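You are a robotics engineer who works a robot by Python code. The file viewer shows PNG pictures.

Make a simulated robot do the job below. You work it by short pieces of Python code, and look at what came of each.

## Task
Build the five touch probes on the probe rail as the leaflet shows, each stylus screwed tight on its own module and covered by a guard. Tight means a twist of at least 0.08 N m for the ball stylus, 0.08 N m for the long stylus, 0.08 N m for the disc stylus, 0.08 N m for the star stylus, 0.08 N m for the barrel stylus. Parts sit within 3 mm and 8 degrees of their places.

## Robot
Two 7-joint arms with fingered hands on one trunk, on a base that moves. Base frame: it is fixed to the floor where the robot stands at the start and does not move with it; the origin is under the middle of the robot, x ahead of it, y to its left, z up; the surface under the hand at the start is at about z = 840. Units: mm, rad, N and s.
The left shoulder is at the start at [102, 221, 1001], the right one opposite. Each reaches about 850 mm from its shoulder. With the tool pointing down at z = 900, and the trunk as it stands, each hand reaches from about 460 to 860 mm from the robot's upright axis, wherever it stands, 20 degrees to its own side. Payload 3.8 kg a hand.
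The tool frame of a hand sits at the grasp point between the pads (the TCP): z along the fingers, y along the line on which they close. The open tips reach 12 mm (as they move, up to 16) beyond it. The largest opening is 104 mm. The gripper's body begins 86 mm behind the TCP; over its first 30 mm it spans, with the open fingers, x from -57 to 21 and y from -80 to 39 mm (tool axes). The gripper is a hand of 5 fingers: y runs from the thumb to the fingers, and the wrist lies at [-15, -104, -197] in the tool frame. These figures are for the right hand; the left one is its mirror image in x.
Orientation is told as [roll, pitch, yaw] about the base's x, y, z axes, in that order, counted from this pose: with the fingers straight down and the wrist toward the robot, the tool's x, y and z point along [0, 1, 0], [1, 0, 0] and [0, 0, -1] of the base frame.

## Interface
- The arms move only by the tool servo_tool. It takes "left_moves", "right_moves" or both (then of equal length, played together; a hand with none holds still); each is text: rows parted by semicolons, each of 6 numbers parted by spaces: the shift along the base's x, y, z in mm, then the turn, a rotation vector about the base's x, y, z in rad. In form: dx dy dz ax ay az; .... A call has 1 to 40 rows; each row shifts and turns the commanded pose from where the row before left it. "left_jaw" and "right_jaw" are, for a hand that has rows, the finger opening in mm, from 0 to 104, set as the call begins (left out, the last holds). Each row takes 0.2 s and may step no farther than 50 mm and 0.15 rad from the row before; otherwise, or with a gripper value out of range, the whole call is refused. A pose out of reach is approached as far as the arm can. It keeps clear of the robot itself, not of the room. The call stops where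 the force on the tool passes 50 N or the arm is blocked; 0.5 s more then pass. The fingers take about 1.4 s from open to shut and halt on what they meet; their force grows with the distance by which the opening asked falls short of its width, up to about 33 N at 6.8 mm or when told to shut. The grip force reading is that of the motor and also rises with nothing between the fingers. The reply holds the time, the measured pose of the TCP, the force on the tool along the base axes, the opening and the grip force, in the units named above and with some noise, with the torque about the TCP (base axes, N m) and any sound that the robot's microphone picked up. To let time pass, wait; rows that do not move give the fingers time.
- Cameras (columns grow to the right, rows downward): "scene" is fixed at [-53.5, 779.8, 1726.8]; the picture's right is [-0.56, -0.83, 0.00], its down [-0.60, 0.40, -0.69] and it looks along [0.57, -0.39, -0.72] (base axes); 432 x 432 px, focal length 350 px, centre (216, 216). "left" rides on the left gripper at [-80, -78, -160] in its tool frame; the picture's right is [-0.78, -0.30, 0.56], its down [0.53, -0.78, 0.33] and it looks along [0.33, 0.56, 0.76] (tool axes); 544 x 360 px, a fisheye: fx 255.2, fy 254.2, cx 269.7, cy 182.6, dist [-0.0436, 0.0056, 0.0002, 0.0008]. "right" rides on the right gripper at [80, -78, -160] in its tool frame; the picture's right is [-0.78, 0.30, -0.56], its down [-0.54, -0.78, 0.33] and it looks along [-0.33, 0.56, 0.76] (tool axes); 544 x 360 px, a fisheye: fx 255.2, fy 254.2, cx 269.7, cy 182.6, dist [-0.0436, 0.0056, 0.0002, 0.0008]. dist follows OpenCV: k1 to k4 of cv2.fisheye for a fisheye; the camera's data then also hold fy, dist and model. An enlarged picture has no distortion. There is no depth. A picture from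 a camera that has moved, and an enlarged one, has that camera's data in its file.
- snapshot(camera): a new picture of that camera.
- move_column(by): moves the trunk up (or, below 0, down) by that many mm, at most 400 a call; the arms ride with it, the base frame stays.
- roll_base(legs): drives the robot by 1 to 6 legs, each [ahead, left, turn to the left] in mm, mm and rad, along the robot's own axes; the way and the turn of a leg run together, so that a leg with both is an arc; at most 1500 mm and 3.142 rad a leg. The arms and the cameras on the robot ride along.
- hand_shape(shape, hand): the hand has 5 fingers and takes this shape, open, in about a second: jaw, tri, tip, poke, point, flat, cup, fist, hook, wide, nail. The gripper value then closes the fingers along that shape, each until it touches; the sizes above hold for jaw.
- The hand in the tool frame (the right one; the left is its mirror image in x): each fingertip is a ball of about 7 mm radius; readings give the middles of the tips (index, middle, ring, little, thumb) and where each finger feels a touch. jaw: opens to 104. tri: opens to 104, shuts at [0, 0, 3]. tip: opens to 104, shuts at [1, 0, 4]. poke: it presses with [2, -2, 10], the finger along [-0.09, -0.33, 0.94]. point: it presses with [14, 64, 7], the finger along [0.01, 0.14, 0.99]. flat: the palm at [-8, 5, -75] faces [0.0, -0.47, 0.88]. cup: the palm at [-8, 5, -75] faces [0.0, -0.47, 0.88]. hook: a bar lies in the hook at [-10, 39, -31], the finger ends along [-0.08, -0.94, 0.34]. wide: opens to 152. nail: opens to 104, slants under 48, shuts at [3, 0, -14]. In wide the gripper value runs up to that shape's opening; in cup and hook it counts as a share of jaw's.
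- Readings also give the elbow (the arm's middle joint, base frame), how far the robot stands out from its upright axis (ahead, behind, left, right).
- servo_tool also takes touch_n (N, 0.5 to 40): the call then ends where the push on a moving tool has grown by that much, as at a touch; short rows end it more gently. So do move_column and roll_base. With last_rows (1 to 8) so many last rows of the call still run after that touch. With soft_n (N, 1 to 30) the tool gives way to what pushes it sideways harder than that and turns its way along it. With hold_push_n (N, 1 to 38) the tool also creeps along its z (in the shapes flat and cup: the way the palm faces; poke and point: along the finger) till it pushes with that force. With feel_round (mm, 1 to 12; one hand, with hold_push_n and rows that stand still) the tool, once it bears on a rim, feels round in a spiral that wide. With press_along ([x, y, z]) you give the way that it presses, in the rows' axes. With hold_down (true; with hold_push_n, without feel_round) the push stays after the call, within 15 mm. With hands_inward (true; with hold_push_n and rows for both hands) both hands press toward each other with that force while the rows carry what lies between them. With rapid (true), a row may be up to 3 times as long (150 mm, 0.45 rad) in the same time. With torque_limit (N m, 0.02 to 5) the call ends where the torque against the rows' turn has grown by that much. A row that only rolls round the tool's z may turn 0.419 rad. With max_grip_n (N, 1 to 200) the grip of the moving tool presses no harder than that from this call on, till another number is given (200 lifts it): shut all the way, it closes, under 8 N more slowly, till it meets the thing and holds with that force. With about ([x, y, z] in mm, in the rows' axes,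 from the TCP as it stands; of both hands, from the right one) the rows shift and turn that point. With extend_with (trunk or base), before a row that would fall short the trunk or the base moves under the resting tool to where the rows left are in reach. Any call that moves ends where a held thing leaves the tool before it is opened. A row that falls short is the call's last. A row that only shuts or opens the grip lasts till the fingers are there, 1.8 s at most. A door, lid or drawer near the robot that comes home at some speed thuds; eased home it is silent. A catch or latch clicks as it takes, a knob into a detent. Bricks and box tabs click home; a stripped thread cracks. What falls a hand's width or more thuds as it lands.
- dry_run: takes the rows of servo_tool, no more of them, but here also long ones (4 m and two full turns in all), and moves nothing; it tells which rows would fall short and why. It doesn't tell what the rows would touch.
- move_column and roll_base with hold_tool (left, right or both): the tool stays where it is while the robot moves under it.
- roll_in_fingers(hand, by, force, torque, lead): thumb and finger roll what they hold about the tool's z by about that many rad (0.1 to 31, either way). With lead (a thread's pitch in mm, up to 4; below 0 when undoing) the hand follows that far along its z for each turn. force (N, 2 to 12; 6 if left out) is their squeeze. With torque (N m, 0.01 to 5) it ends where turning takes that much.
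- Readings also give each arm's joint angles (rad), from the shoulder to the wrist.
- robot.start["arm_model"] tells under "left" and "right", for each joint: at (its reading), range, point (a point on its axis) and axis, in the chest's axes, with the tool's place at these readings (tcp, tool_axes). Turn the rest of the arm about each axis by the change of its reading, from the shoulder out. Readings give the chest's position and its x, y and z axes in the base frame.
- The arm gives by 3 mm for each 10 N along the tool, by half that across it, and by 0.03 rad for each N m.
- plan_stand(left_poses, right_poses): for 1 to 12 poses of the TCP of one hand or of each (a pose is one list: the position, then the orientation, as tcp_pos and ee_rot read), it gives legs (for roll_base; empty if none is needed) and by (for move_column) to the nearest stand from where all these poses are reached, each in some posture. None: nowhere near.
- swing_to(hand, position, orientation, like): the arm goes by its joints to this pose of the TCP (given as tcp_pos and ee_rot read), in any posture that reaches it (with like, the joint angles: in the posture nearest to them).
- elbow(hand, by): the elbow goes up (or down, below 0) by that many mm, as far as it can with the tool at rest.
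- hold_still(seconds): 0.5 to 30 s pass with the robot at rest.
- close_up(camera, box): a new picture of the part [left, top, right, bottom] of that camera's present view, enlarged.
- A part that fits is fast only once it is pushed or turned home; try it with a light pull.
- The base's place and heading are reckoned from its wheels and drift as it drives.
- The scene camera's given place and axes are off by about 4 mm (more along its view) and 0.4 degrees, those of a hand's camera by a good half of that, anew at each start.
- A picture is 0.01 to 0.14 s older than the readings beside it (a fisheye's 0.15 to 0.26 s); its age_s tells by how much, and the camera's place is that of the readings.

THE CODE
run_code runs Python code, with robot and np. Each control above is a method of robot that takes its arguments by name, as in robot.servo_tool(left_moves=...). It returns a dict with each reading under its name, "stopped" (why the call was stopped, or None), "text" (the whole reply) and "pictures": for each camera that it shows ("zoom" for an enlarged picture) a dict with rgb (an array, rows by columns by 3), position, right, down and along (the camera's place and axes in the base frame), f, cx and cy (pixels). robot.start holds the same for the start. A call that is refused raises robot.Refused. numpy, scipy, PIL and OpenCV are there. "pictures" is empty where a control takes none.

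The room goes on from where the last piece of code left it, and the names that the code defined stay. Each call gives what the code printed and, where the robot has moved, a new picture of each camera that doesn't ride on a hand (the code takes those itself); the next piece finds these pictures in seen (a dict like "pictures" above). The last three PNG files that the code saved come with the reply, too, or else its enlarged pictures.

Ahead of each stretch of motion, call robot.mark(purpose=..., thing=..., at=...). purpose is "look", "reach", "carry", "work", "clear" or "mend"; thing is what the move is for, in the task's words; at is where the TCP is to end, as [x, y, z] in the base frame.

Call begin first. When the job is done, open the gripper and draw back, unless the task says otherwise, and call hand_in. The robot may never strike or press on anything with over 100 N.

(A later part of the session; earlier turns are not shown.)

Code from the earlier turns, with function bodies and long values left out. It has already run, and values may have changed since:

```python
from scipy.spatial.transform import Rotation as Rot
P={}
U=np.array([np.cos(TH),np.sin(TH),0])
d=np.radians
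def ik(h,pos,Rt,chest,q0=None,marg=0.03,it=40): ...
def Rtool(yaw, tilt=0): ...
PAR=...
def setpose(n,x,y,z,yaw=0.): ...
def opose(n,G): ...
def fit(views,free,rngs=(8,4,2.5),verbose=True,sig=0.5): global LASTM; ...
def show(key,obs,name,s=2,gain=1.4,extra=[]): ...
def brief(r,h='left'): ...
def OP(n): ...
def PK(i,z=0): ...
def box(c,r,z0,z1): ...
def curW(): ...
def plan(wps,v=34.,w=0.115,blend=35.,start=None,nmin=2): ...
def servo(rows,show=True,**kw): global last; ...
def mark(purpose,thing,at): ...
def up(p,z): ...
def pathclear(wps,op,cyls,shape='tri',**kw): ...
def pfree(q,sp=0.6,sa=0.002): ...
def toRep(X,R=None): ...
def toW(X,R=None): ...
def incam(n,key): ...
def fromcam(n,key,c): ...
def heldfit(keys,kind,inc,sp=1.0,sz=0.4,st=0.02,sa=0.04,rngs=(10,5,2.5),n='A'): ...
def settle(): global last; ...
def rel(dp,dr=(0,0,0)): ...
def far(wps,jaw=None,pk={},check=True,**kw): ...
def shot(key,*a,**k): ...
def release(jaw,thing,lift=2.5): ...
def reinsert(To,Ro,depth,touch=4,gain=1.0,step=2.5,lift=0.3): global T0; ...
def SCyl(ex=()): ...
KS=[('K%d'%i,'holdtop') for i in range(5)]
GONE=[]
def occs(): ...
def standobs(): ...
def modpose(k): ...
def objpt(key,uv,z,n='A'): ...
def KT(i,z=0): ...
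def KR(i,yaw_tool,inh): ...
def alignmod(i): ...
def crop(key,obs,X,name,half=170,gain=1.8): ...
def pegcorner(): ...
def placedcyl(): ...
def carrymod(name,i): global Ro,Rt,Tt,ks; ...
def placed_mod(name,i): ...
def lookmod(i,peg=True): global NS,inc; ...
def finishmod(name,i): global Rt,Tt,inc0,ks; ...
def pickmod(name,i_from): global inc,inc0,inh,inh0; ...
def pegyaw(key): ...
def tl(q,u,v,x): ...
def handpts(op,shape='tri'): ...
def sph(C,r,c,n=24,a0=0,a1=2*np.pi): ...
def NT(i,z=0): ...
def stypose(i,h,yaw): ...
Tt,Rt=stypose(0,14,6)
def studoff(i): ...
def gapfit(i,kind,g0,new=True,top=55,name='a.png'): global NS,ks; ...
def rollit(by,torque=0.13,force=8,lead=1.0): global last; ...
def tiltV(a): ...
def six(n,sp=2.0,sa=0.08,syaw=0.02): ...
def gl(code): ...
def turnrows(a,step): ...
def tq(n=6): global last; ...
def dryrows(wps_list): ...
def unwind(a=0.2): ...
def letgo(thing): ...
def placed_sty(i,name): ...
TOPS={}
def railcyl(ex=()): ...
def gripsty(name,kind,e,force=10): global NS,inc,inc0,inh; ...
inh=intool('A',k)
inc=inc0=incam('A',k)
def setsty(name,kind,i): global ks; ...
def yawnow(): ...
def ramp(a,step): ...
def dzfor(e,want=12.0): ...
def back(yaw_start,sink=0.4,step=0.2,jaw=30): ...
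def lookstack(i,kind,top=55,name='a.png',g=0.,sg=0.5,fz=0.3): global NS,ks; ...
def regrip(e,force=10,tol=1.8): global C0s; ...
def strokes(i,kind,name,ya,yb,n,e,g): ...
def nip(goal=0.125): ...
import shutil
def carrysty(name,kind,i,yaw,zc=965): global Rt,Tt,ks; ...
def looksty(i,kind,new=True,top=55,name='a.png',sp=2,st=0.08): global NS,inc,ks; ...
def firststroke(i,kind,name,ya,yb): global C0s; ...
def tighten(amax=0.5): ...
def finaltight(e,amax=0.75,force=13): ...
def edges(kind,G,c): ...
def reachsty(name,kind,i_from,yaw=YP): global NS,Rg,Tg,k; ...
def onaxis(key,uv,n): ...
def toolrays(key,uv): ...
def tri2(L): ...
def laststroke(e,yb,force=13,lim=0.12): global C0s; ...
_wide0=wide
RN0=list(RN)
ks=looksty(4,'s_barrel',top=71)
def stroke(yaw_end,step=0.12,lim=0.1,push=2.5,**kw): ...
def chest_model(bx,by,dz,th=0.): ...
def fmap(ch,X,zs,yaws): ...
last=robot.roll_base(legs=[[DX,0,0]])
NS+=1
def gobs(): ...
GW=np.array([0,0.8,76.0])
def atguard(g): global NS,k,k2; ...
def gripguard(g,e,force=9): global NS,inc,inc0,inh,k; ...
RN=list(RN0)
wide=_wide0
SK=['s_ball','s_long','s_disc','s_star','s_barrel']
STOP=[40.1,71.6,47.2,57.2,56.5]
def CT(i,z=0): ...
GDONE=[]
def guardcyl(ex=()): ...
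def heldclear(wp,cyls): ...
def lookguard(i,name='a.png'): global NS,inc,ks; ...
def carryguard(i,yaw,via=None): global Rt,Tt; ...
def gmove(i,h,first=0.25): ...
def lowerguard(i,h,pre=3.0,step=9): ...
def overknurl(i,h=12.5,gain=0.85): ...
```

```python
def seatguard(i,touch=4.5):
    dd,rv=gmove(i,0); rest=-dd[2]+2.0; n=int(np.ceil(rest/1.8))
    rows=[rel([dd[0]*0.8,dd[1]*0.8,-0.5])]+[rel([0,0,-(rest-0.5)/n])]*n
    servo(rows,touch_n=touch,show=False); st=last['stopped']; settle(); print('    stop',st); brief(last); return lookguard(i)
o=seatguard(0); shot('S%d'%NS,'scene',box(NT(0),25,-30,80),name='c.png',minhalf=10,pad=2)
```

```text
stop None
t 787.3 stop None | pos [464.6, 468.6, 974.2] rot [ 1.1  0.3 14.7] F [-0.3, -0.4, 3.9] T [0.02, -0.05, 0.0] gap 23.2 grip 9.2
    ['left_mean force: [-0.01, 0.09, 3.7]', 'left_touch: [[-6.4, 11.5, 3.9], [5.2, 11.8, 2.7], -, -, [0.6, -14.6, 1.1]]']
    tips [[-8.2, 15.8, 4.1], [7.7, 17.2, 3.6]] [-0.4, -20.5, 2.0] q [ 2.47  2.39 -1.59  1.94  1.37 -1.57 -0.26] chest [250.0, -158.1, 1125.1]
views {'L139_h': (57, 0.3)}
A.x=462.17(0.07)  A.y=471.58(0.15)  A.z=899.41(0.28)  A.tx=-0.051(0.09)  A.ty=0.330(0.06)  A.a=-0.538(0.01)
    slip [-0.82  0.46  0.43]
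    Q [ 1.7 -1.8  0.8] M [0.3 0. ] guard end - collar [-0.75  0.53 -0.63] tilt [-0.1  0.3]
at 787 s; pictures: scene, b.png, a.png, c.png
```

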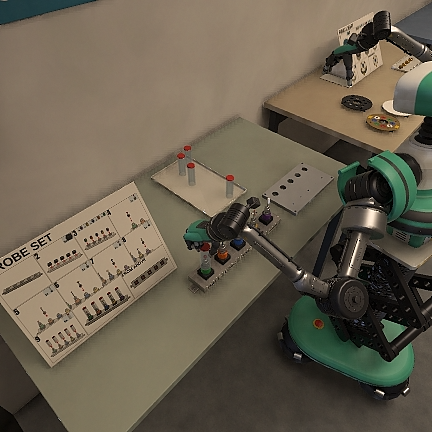

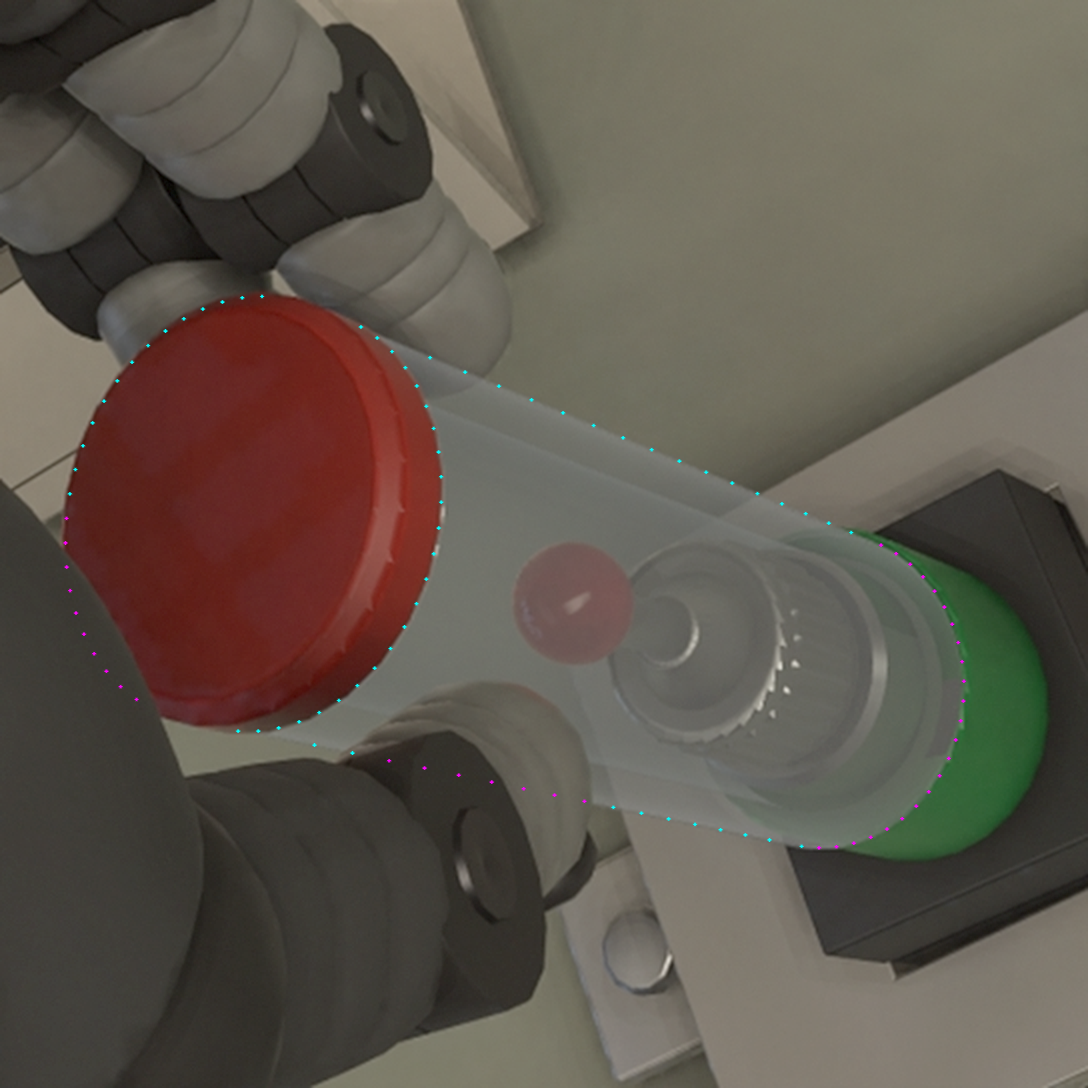

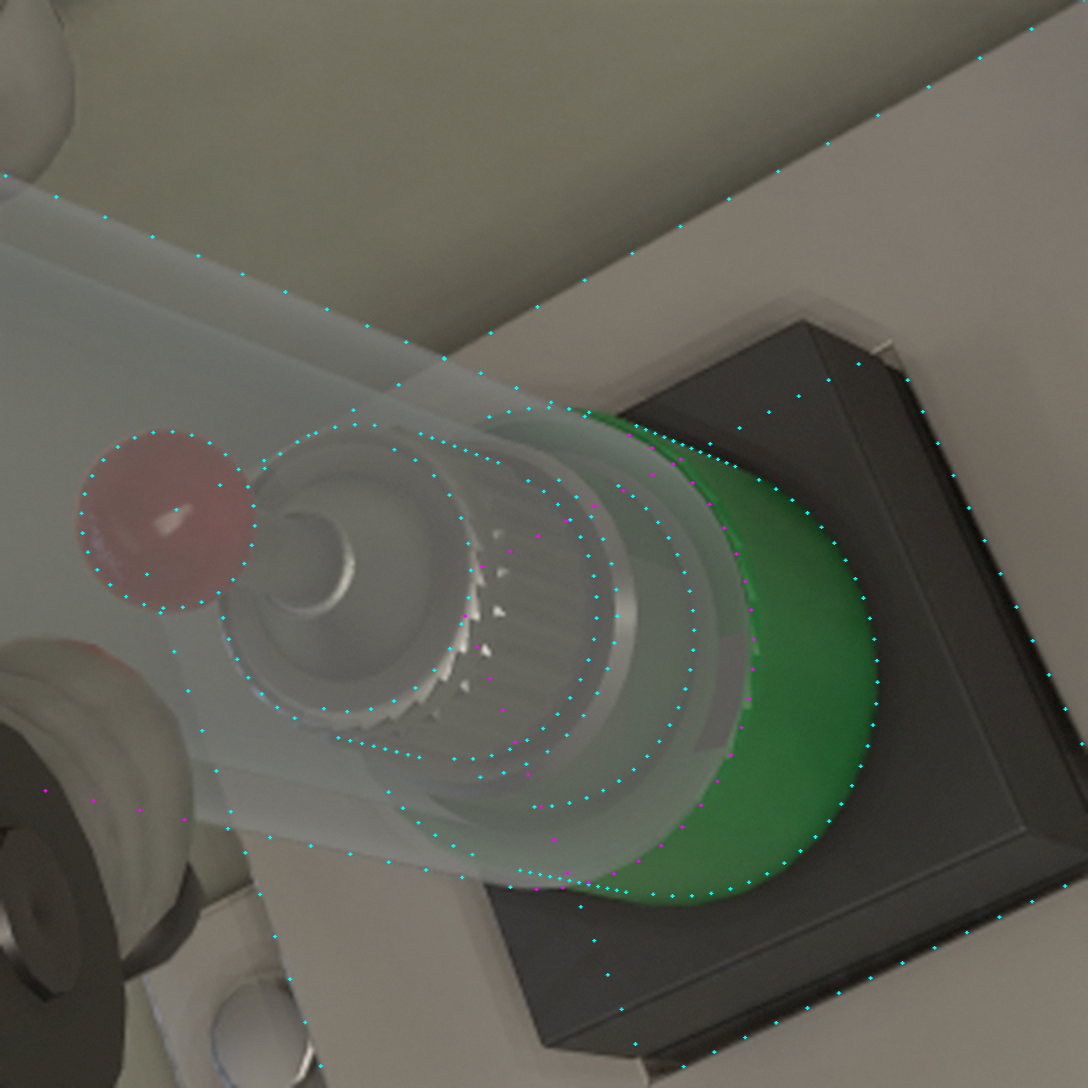

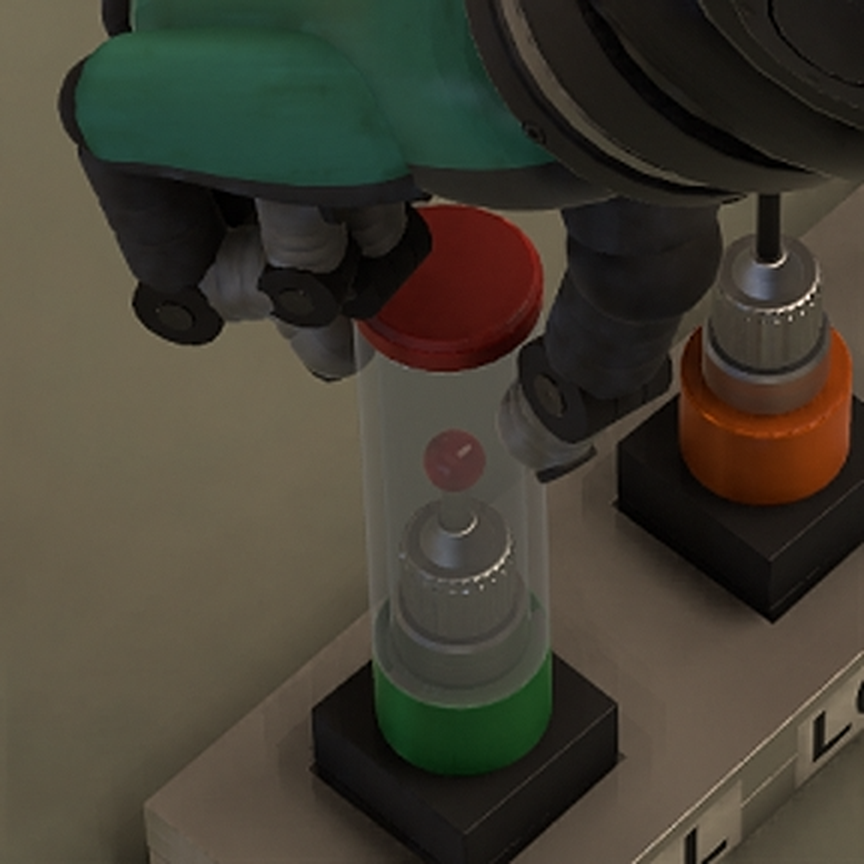

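```python
def chestnow(): return np.array(last['chest position']),np.array(last['chest axes']).T
def simarm(wp,q0,start=None,**kw):
    rows,Xs,Rw=plan(wp,v=12,start=start,**kw); ch=chestnow(); q=np.array(q0,float); out=[]
    for x,r_ in zip(Xs,Rw):
        q,n,el=ik('left',x,r_.as_matrix(),ch,q,0.03,it=20); out.append((x,el,x+r_.as_matrix()@[15,-104,-197],q.copy(),n))
    return out
def armroom(out,cyls,rel_=62,rfa=38):
    ch=chestnow(); sh=ch[0]+ch[1]@[39.6,221,0]; m=[]
    for x,el,wr,q,n in out:
        pts=[(el,rel_)]+[(el+(wr-el)*s,rfa) for s in np.linspace(0.15,1,8)]+[(el+(sh-el)*s,45) for s in (0.25,0.5)]
        m.append(min(np.hypot(max(np.linalg.norm(p[:2]-c[:2])-rad,0),max(p[2]-top,0))-r_ for p,r_ in pts for c,rad,top in cyls))
    return np.array(m)
print(chestnow()[1].round(2))
R15=Rtool(15); st0=toRep(np.array([835,336,920.]),R15)
out=simarm([(np.array([835,336,965.]),R15),(np.array([533,487,1048.]),R15),(np.array([465,470,1048.]),R15),(np.array([465,470,1032.]),R15)],[2.14,1.26,-2.08,1.42,1.4,-0.88,0.51],start=st0)
print('check',out[0][1].round(),out[-1][1].round(),out[-1][3].round(2))
GDONE.append(0)
p0,Rq=curW(); Rg=Rtool(15); Tg=OP('G2')-Rg@GW
wp=[(up(p0,1035),Rq),(up(Tg,985),Rg),(Tg,Rg)]
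out=simarm(wp,last['left_joint angles']); print([o[1].round().tolist() for o in out[::6]],out[-1][1].round()); print(armroom(out,railcyl()+guardcyl()).round()[::3])
```

```text
[[ 0.98  0.    0.17]
 [-0.    1.   -0.  ]
 [-0.17  0.    0.98]]
check [ 405.  331. 1150.] [ 170.  307. 1008.] [ 2.5   2.26 -1.48  1.87  1.4  -1.71 -0.21]
[[146.0, 284.0, 989.0], [168.0, 309.0, 1015.0], [189.0, 324.0, 1029.0], [219.0, 340.0, 1052.0], [259.0, 352.0, 1082.0], [309.0, 356.0, 1118.0], [366.0, 344.0, 1151.0], [424.0, 319.0, 1170.0], [432.0, 316.0, 1158.0]] [ 432.  316. 1158.]
[159. 179. 192. 180. 169. 161. 155. 147. 142. 142. 143. 148. 148. 147.
 149. 142. 136.]
at 787 s; pictures: none, as the robot has not moved
```

```python
def reachguard(g,i_from,yaw,zt=985,ff=(0,0,1.0)):
    global Tg,Rg
    p0,Rq=curW(); Rg=Rtool(yaw); Tg=OP('G%d'%g)-Rg@GW+np.array(ff)
    wp=[(up(p0,1038),Rq),(up(Tg,zt),Rg),(Tg,Rg)]
    cy=[(OP('G%d'%j),15,935.8) for j in range(5) if 'G%d'%j not in GONE and j!=g]+railcyl([i_from])+guardcyl([i_from])
    c1=pathclear(wp,46,cy).min(); out=simarm(wp,last['left_joint angles']); c2=armroom(out,railcyl()+guardcyl()).min()
    print('room hand',c1,'arm',round(c2),'ik',max(o[4] for o in out).round(2)); assert c1>=7 and c2>=25
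    release(46,'guard',lift=0.8); servo(np.zeros((1,6)),show=False) if False else None
    mark('reach','guard',Tg); far(wp,pk=dict(v=40,blend=22)); print('    elbow',last['left_elbow'])
    return atguard(g)
def release(jaw,thing,lift=1.5):
    mark('clear',thing,curW()[0]+[0,0,60]); servo([rel([0,0,lift]),np.zeros(6),np.zeros(6)],left_jaw=jaw,show=False)
e=reachguard(2,0,15); shot('S%d'%NS,'scene',box(NT(0),25,-30,80)+box(NT(2),25,-30,80),name='c.png',minhalf=10,pad=2)
```

```text
room hand 8.0 arm 136 ik 0.02
t 792.9 stop None | pos [859.0, 281.6, 922.7] rot [ 0.2  0.2 14.9] F [0.3, -0.9, -0.4] T [0.01, 0.03, 0.0] gap 46.7 grip 0.1
    ["left joints allow a turn about the tool's z of: [1.222, -1.745]"]
    tips [[-8.9, 29.7, 4.1], [9.0, 29.6, 2.5]] [-0.4, -31.2, 3.2] q [ 2.06  1.15 -1.99  1.43  1.34 -0.92  0.65] chest [249.5, -159.2, 1127.4]
    16 rows; err [ 0.13  1.41 -0.05] [0.13 0.23 0.1 ]
    elbow [428.8, 316.6, 1154.1]
views {'L140_h': (125, 0.31), 'L140_w0': (166, 0.28)}
QL140.x=0.99(0.04)  QL140.y=-0.13(0.06)  QL140.z=-0.26(0.08)  QL140.a=0.048(0.03)  QL140.tx=-0.016(0.03)  QL140.ty=0.005(0.03)
    guard in tool [-1.2  -0.35 76.68]
at 793 s; pictures: scene, b.png, c.png
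```

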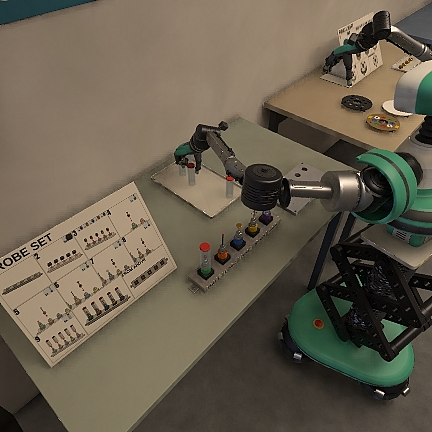

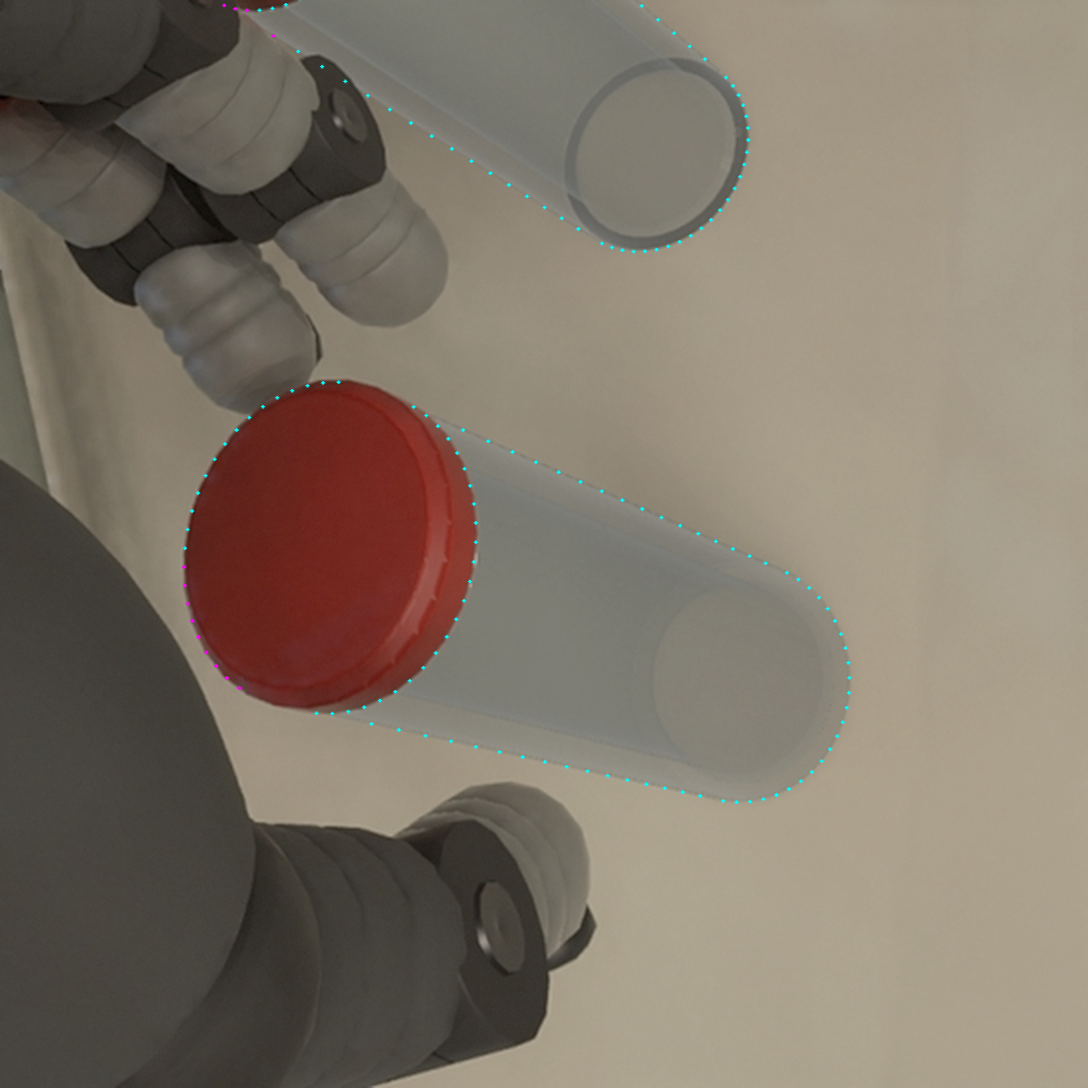

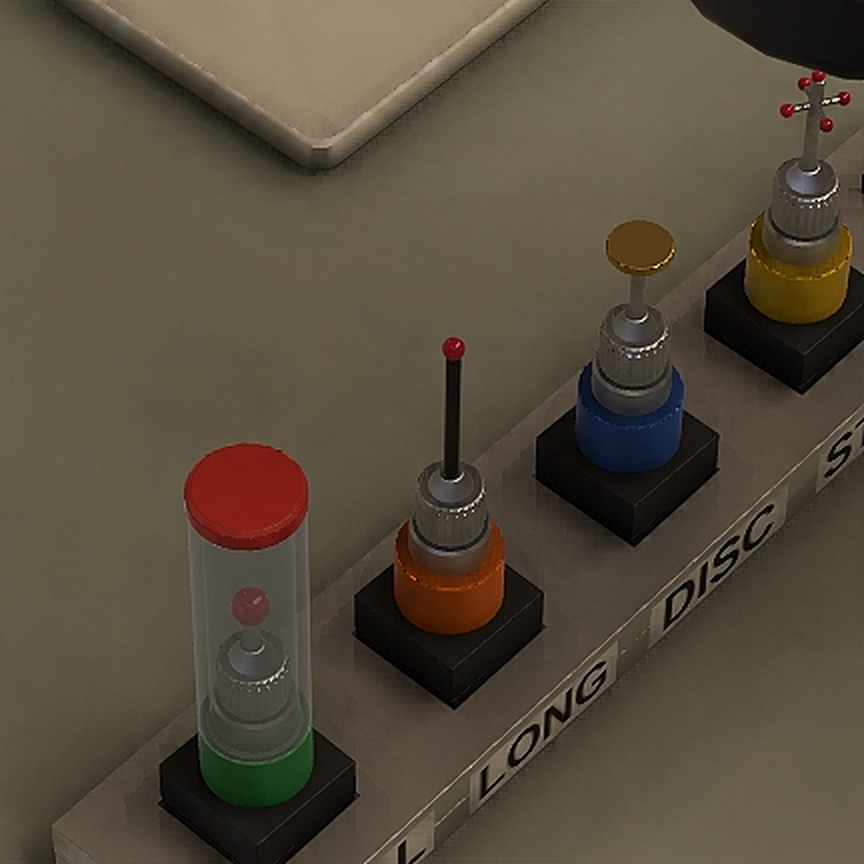

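```python
def carryguard(i,yaw,via=None):
    global Tt,Rt
    Rt=Rtool(yaw)
    # hold the guard upright: take out its tilt in the fingers on the way
    Rt=Rot.align_vectors([[0,0,1]],[Rt@inh[1][:,2]])[0].as_matrix()@Rt
    Tt=NT(i,STOP[i]+8)-Rt@inh[0]; p0,Rq=curW()
    zt=Tt[2]+16; U3=np.r_[U[:2],0]
    wp=[(up(p0,965),Rq)]+(via or [])+[(up(Tt+U3*70,zt),Rt),(up(Tt,zt),Rt),(Tt,Rt)]
    cy=[(OP('G%d'%g),15,935.8) for g in range(5) if 'G%d'%g not in GONE]+railcyl([i])+guardcyl()
    c1=pathclear(wp,30,cy).min(); c2=heldclear(wp,cy); c3=heldclear(wp,[(NT(i),*TOPS[i])])
    out=simarm(wp+[(CT(i)-Rt@inh[0],Rt)],last['left_joint angles']); c4=armroom(out,railcyl()+guardcyl()).min()
    print('room hand',c1,'guard',round(c2),round(c3),'arm',round(c4),'ik',max(o[4] for o in out).round(2),'q end',out[-1][3].round(2),out[-1][1].round()); assert c1>=9 and c2>=12 and c3>=5 and c4>=25 and max(o[4] for o in out)<1
    mark('carry','guard',CT(i,76)); far(wp,pk=dict(v=40,blend=25)); print('    elbow',last['left_elbow'])
    return lookguard(i)
gripguard(2,e); shutil.copy('a.png','c.png')
assert np.abs(inh[1][:2,2]).max()<0.05
o=carryguard(1,5)
```

```text
t 795.9 stop None | pos [859.0, 277.5, 921.8] rot [ 0.2  0.2 14.9] F [-0.6, -0.2, 0.3] T [-0.02, 0.0, 0.05] gap 21.7 grip 7.3
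    ['left_mean force: [-0.13, -0.03, 0.11]', 'left_touch: [[-7.4, 12.3, 4.3], [6.5, 13.3, 3.4], -, -, [1.0, -14.4, 3.2]]']
    tips [[-8.6, 15.4, 3.9], [8.2, 18.4, 4.4]] [0.1, -19.6, 3.2] q [ 2.06  1.15 -1.99  1.43  1.34 -0.92  0.66] chest [249.3, -159.1, 1127.4]
views {'L141_h': (71, 0.21)}
A.x=856.59(0.09)  A.y=280.42(0.16)  A.z=844.31(0.39)  A.tx=-0.085(0.08)  A.ty=0.377(0.08)
    in tool [-0.21 -0.08 77.23] axis [ 0.003  0.003 -1.   ]
room hand 15.0 guard 44 8 arm 132 ik 0.05 q end [ 2.5   2.43 -1.64  2.12  1.45 -1.6  -0.24] [145. 276. 981.]
t 799.2 stop None | pos [482.2, 398.5, 1068.2] rot [ 0.1 -0.1  4.8] F [-0.5, -0.4, -0.1] T [-0.01, 0.03, -0.04] gap 22.5 grip 8.6
    ['left_touch: [[-6.4, 11.5, 4.0], [5.6, 12.9, 2.7], -, -, [0.8, -13.9, 2.7]]', "left joints allow a turn about the tool's z of: [2.618, -3.491]"]
    tips [[-8.6, 15.4, 3.9], [8.8, 16.9, 3.4]] [0.1, -19.6, 3.2] q [ 2.38  2.22 -1.37  2.02  1.61 -1.73 -0.13] chest [249.7, -157.0, 1124.6]
    14 rows; err [-1.9   0.91  2.89] [-0.05  0.1   0.06]
    elbow [161.4, 312.8, 1032.8]
views {'L142_h': (70, 0.25)}
A.x=480.10(0.08)  A.y=401.67(0.10)  A.z=992.47(0.24)  A.tx=1.691(0.05)  A.ty=0.332(0.06)  A.a=-10.073(0.01)
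    slip [ 0.16  2.9  -0.04]
    Q [ 2.1 -1.  -0.8] M [-0.1  0. ] guard end - collar [ 0.31  3.25 90.82] tilt [1.7 0.3]
at 800 s; pictures: scene, c.png, b.png, a.png
```

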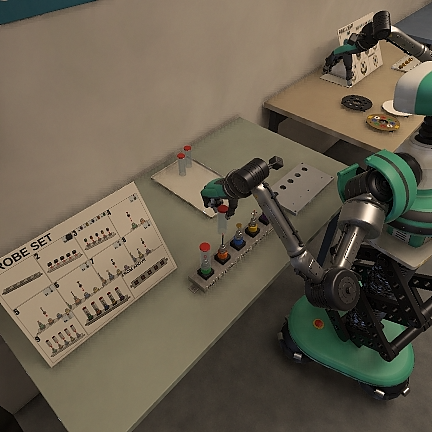

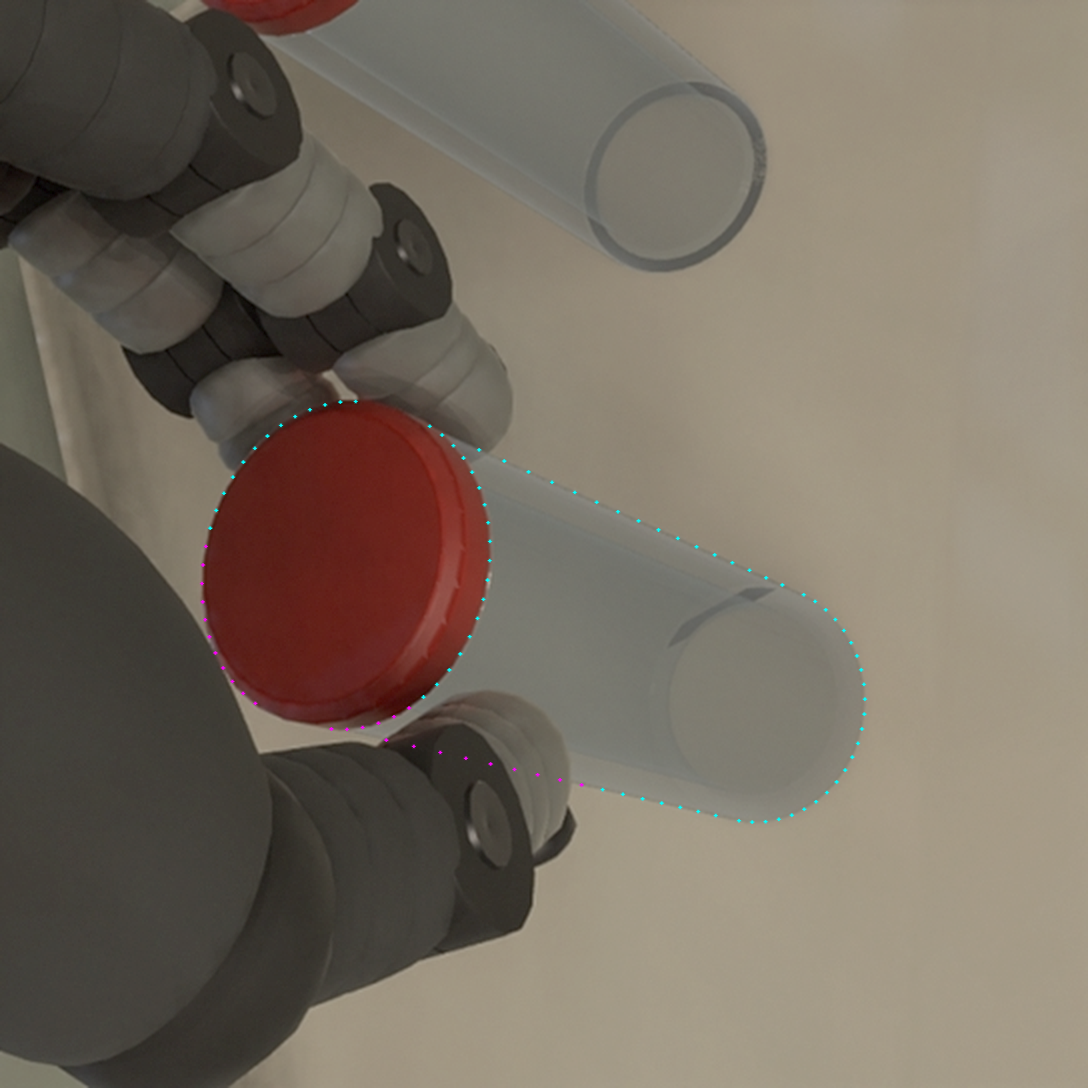

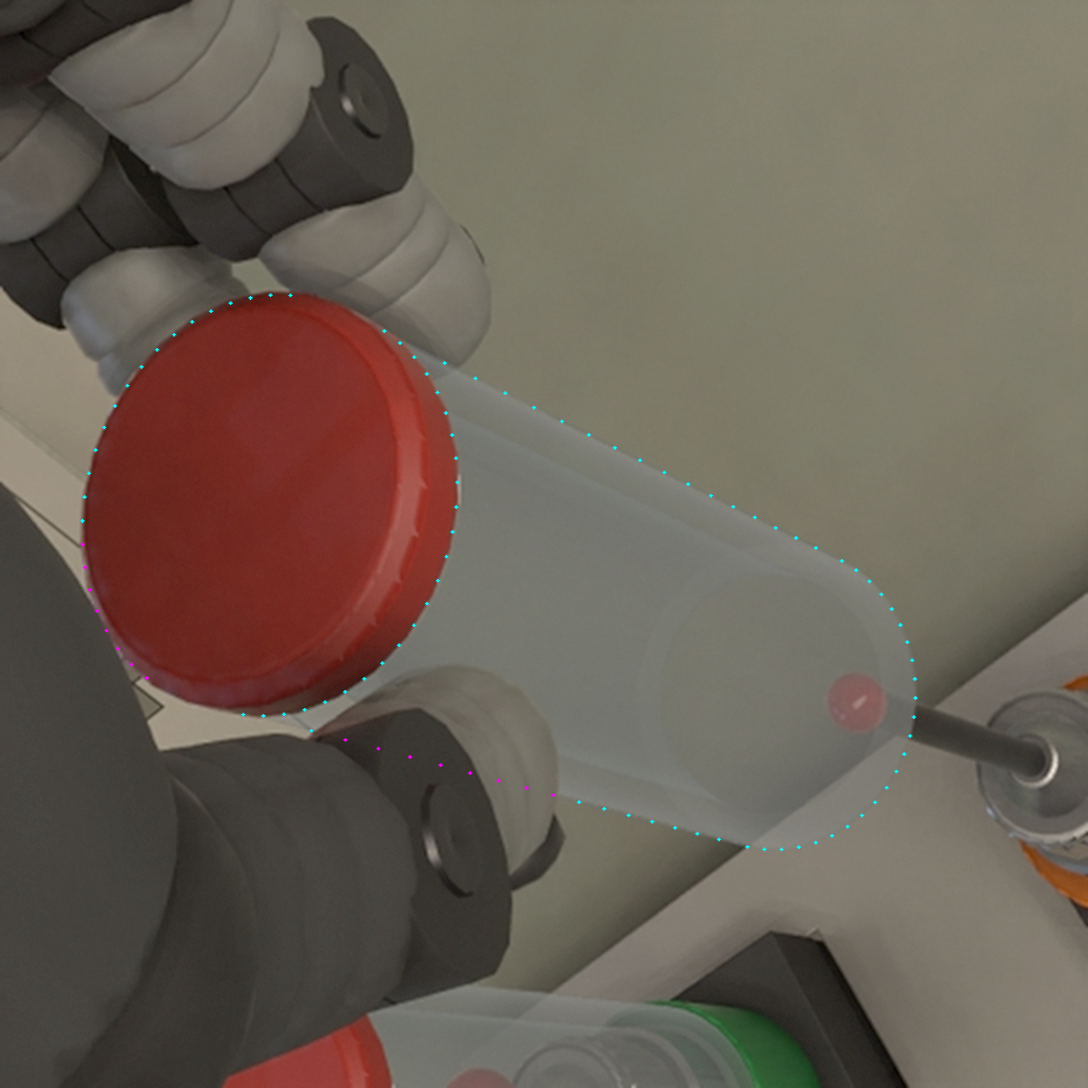

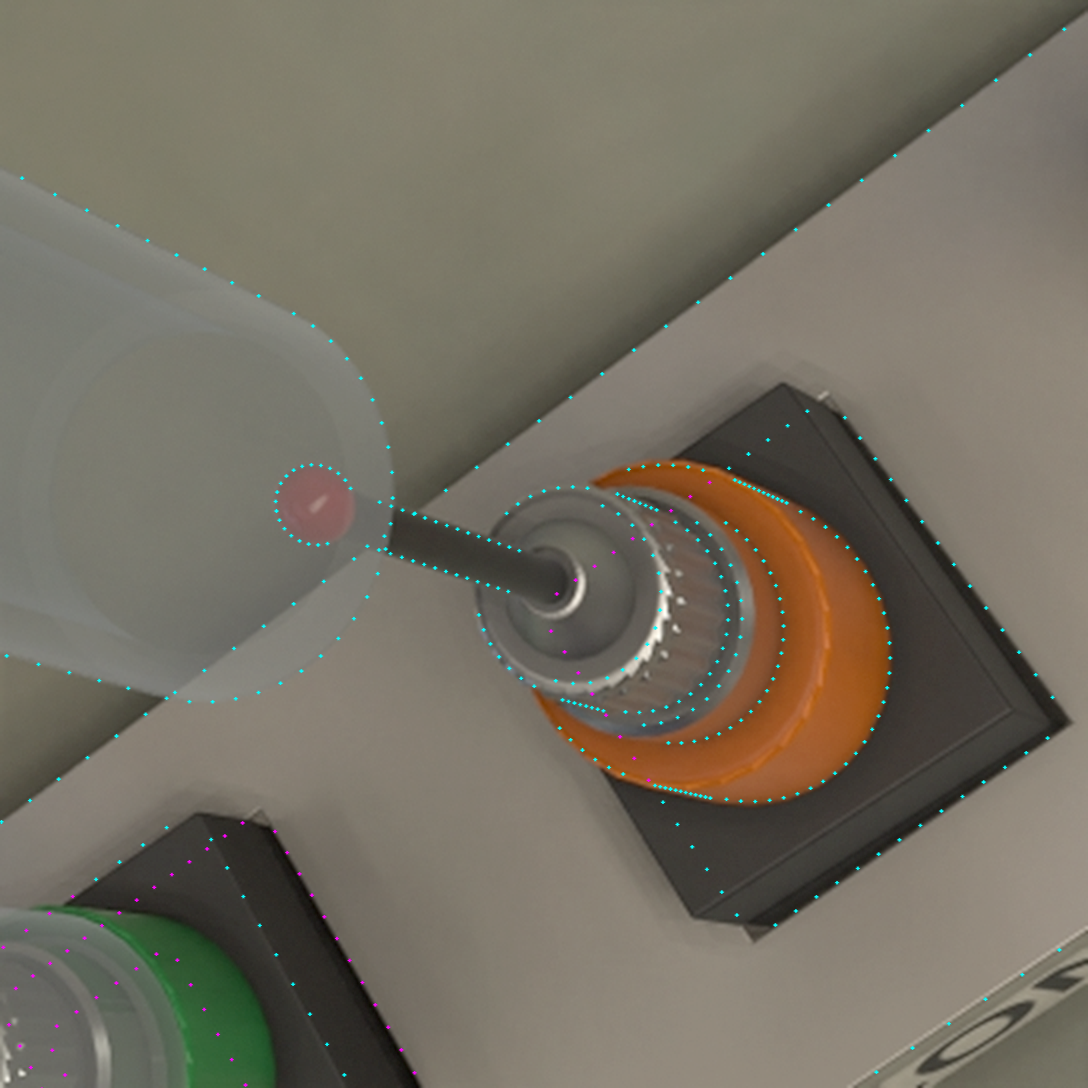

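```python
def finishguard(i):
    global o
    mark('work','guard',CT(i,76)); o=lowerguard(i,28.5,step=11)
    assert np.hypot(*o[:2])<4.5 and 25<o[2]<33
    o=overknurl(i)
    assert np.hypot(*o[:2])<2.3 and 9.5<o[2]<15.5
    o=seatguard(i); shot('S%d'%NS,'scene',box(NT(i),25,-30,80),name='c.png',minhalf=10,pad=2)
finishguard(1)
```

```text
t 802.2 stop None | pos [482.9, 397.9, 1003.6] rot [-1.4 -0.6  4.8] F [-0.3, 0.6, -0.9] T [-0.01, 0.01, 0.01] gap 22.1 grip 8.5
    ['left_mean force: [0.12, -0.05, -0.38]', 'left_touch: [[-6.9, 11.4, 4.3], [4.7, 13.1, 2.9], -, -, [1.5, -13.8, 3.2]]']
    tips [[-8.6, 15.4, 3.9], [8.6, 18.2, 3.3]] [0.1, -19.6, 3.2] q [ 2.38  2.37 -1.52  2.09  1.57 -1.59 -0.2 ] chest [249.5, -157.0, 1124.3]
views {'L143_h': (73, 0.19)}
A.x=481.42(0.08)  A.y=397.75(0.08)  A.z=926.73(0.21)  A.tx=-0.819(0.05)  A.ty=0.010(0.05)  A.a=-10.169(0.01)
    slip [-0.46 -1.73  0.08]
    Q [ 1.2 -1.6  1.1] M [-0.   0.1] guard end - collar [ 0.67 -1.49 26.97] tilt [-0.9  0. ]
    stop None
t 804.3 stop None | pos [481.1, 396.3, 989.8] rot [-0.7 -0.4  4.8] F [0.3, 0.6, -0.4] T [0.03, 0.04, -0.01] gap 22.7 grip 8.7
    ['left_mean force: [0.13, -0.2, -0.11]', 'left_touch: [[-7.0, 12.5, 4.6], [6.2, 12.9, 2.5], -, -, [0.3, -14.1, 3.0]]']
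    tips [[-8.0, 16.0, 4.0], [8.9, 16.9, 3.0]] [0.0, -20.2, 2.7] q [ 2.37  2.41 -1.55  2.11  1.55 -1.55 -0.22] chest [249.5, -157.1, 1124.3]
views {'L144_h': (73, 0.2)}
A.x=480.33(0.07)  A.y=398.51(0.09)  A.z=911.75(0.22)  A.tx=0.042(0.05)  A.ty=-0.259(0.05)  A.a=-10.174(0.01)
    slip [ 0.51  0.49 -0.06]
    Q [ 2.1 -0.6  0.6] M [0.1 0.1] guard end - collar [ 0.37  0.29 11.5 ] tilt [-0.  -0.2]
    stop None
t 806.9 stop None | pos [482.9, 395.4, 978.8] rot [-0.7 -0.4  4.8] F [0.2, 0.5, 3.0] T [0.0, 0.03, -0.02] gap 20.2 grip 9.0
    ['left_mean force: [-0.68, 0.07, 3.13]', 'left_touch: [[-5.7, 11.5, 5.1], [5.7, 13.1, 3.7], -, -, [1.5, -13.6, 2.9]]']
    tips [[-8.0, 16.0, 4.0], [8.5, 17.9, 4.2]] [0.0, -20.2, 2.7] q [ 2.36  2.43 -1.58  2.12  1.53 -1.52 -0.23] chest [249.2, -157.4, 1124.3]
views {'L145_h': (52, 0.26)}
A.x=481.61(0.16)  A.y=398.64(0.21)  A.z=899.79(0.26)  A.tx=0.322(0.12)  A.ty=0.336(0.10)  A.a=-10.069(0.01)
    slip [-0.49  0.56 -0.03]
    Q [ 1.5 -1.5  0.9] M [ 0.5 -0.3] guard end - collar [ 0.67 -0.08 -0.16] tilt [0.3 0.3]
at 807 s; pictures: scene, b.png, a.png, c.png
```

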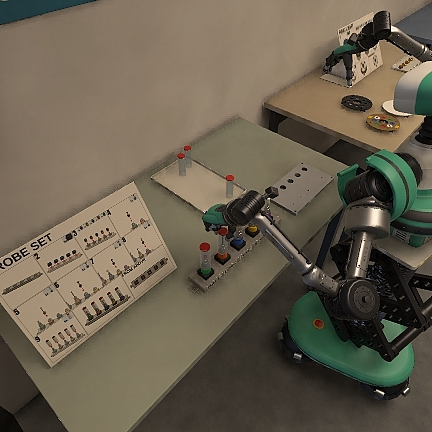

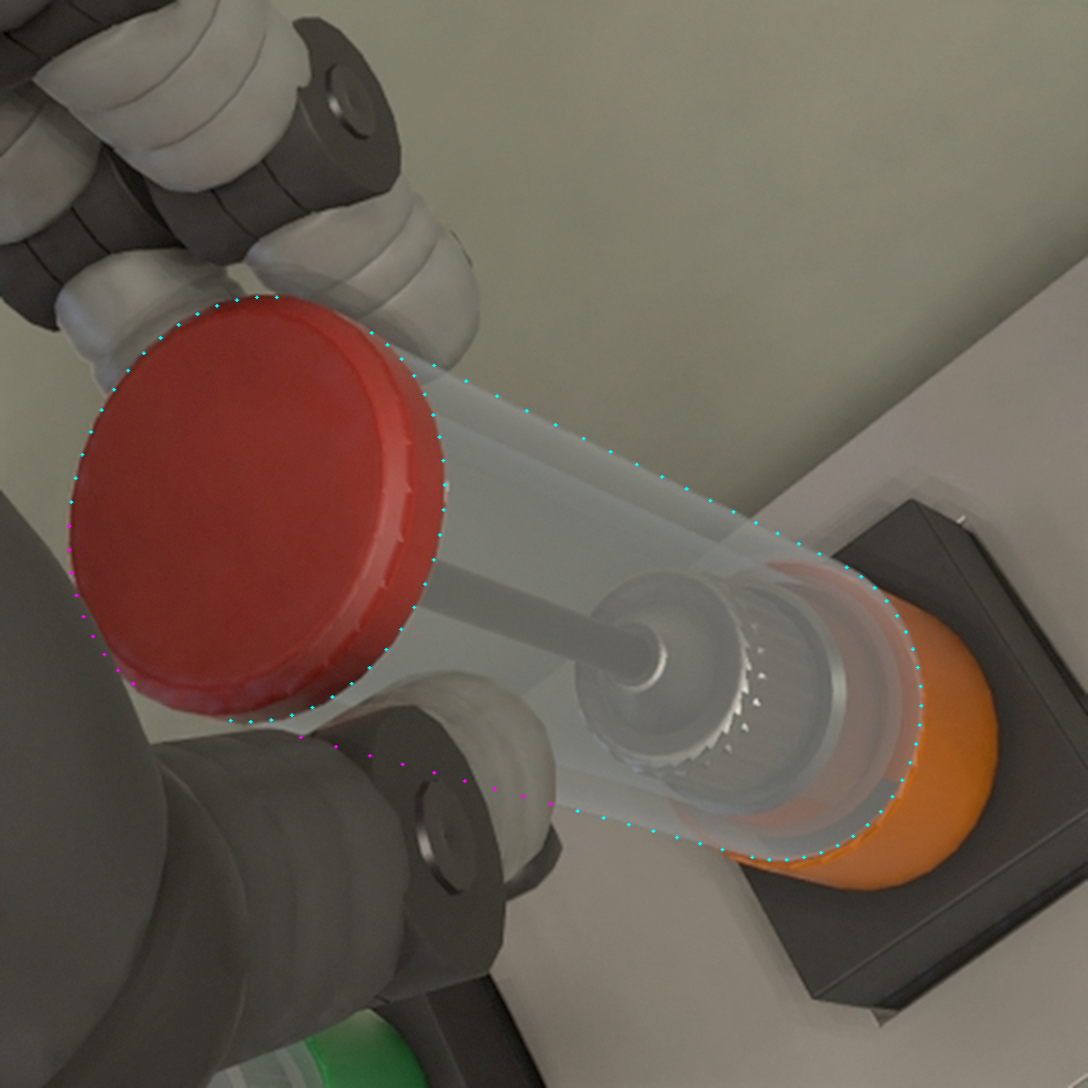

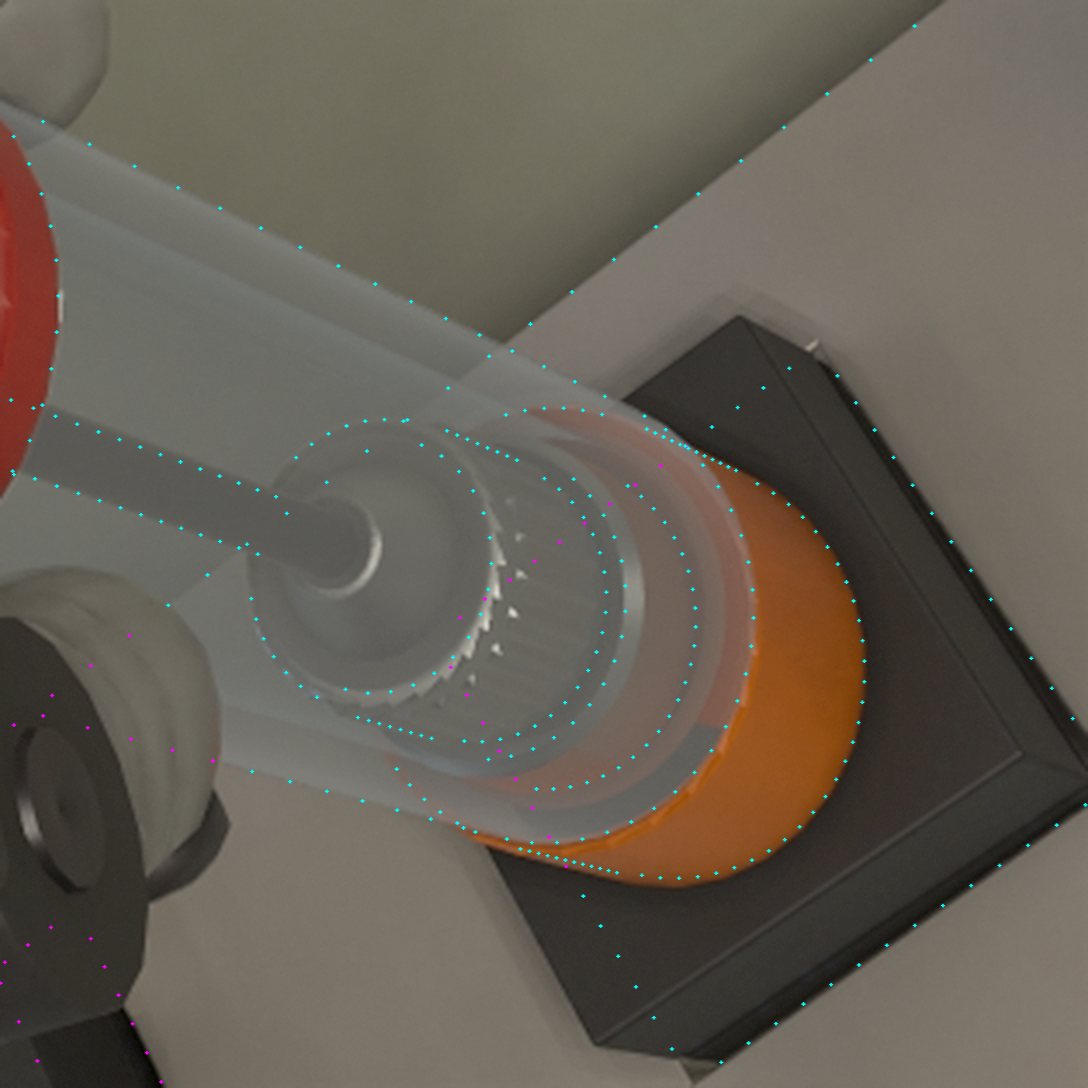

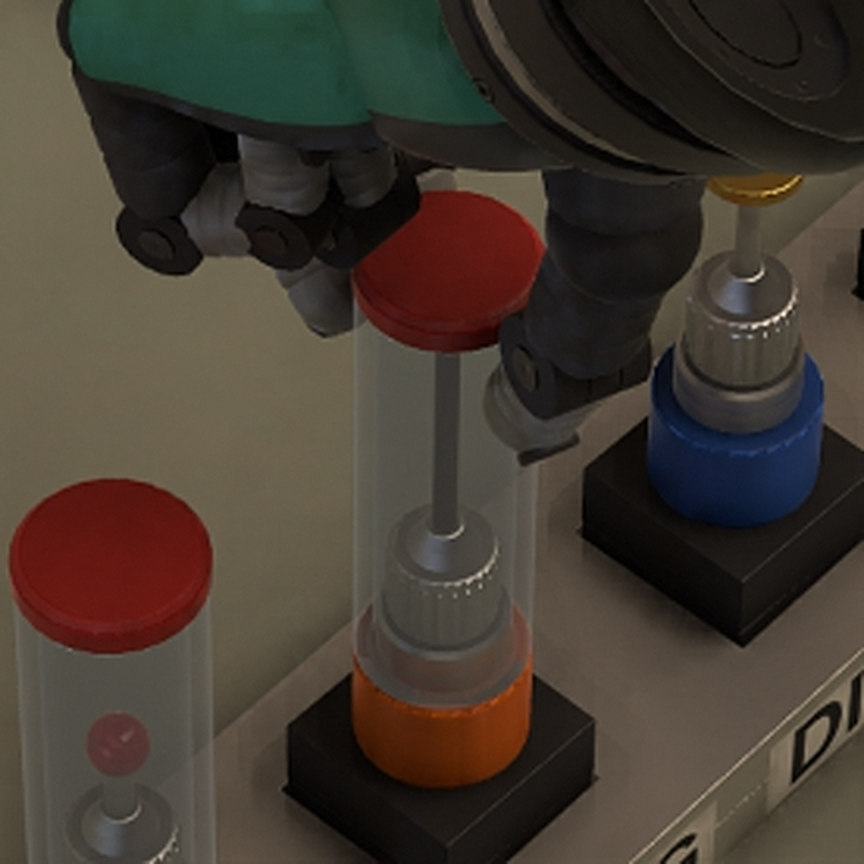

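```python
GDONE.append(1)
e=reachguard(3,1,12,zt=980)
```

```text
room hand 22.0 arm 113 ik 0.01
t 812.5 stop None | pos [932.2, 279.0, 920.7] rot [ 0.1 -0.1 11.7] F [-0.1, -0.1, 0.3] T [-0.01, 0.01, 0.01] gap 45.2 grip 0.0
    ["left joints allow a turn about the tool's z of: [0.698, -1.222]"]
    tips [[-9.0, 29.8, 4.1], [8.7, 29.6, 4.2]] [0.1, -31.2, 3.3] q [ 1.89  0.88 -1.84  0.98  1.51 -0.88  0.38] chest [249.4, -158.3, 1123.4]
    16 rows; err [ 0.52 -0.39 -1.51] [-0.02  0.03 -0.08]
    elbow [496.5, 270.4, 1138.8]
views {'L146_h': (138, 0.19), 'L146_w0': (85, 0.19)}
QL146.x=1.07(0.07)  QL146.y=1.19(0.07)  QL146.z=1.42(0.14)  QL146.a=0.061(0.04)  QL146.tx=-0.032(0.03)  QL146.ty=-0.053(0.04)
    guard in tool [-0.44 -0.88 76.91]
at 813 s; pictures: scene, b.png
```

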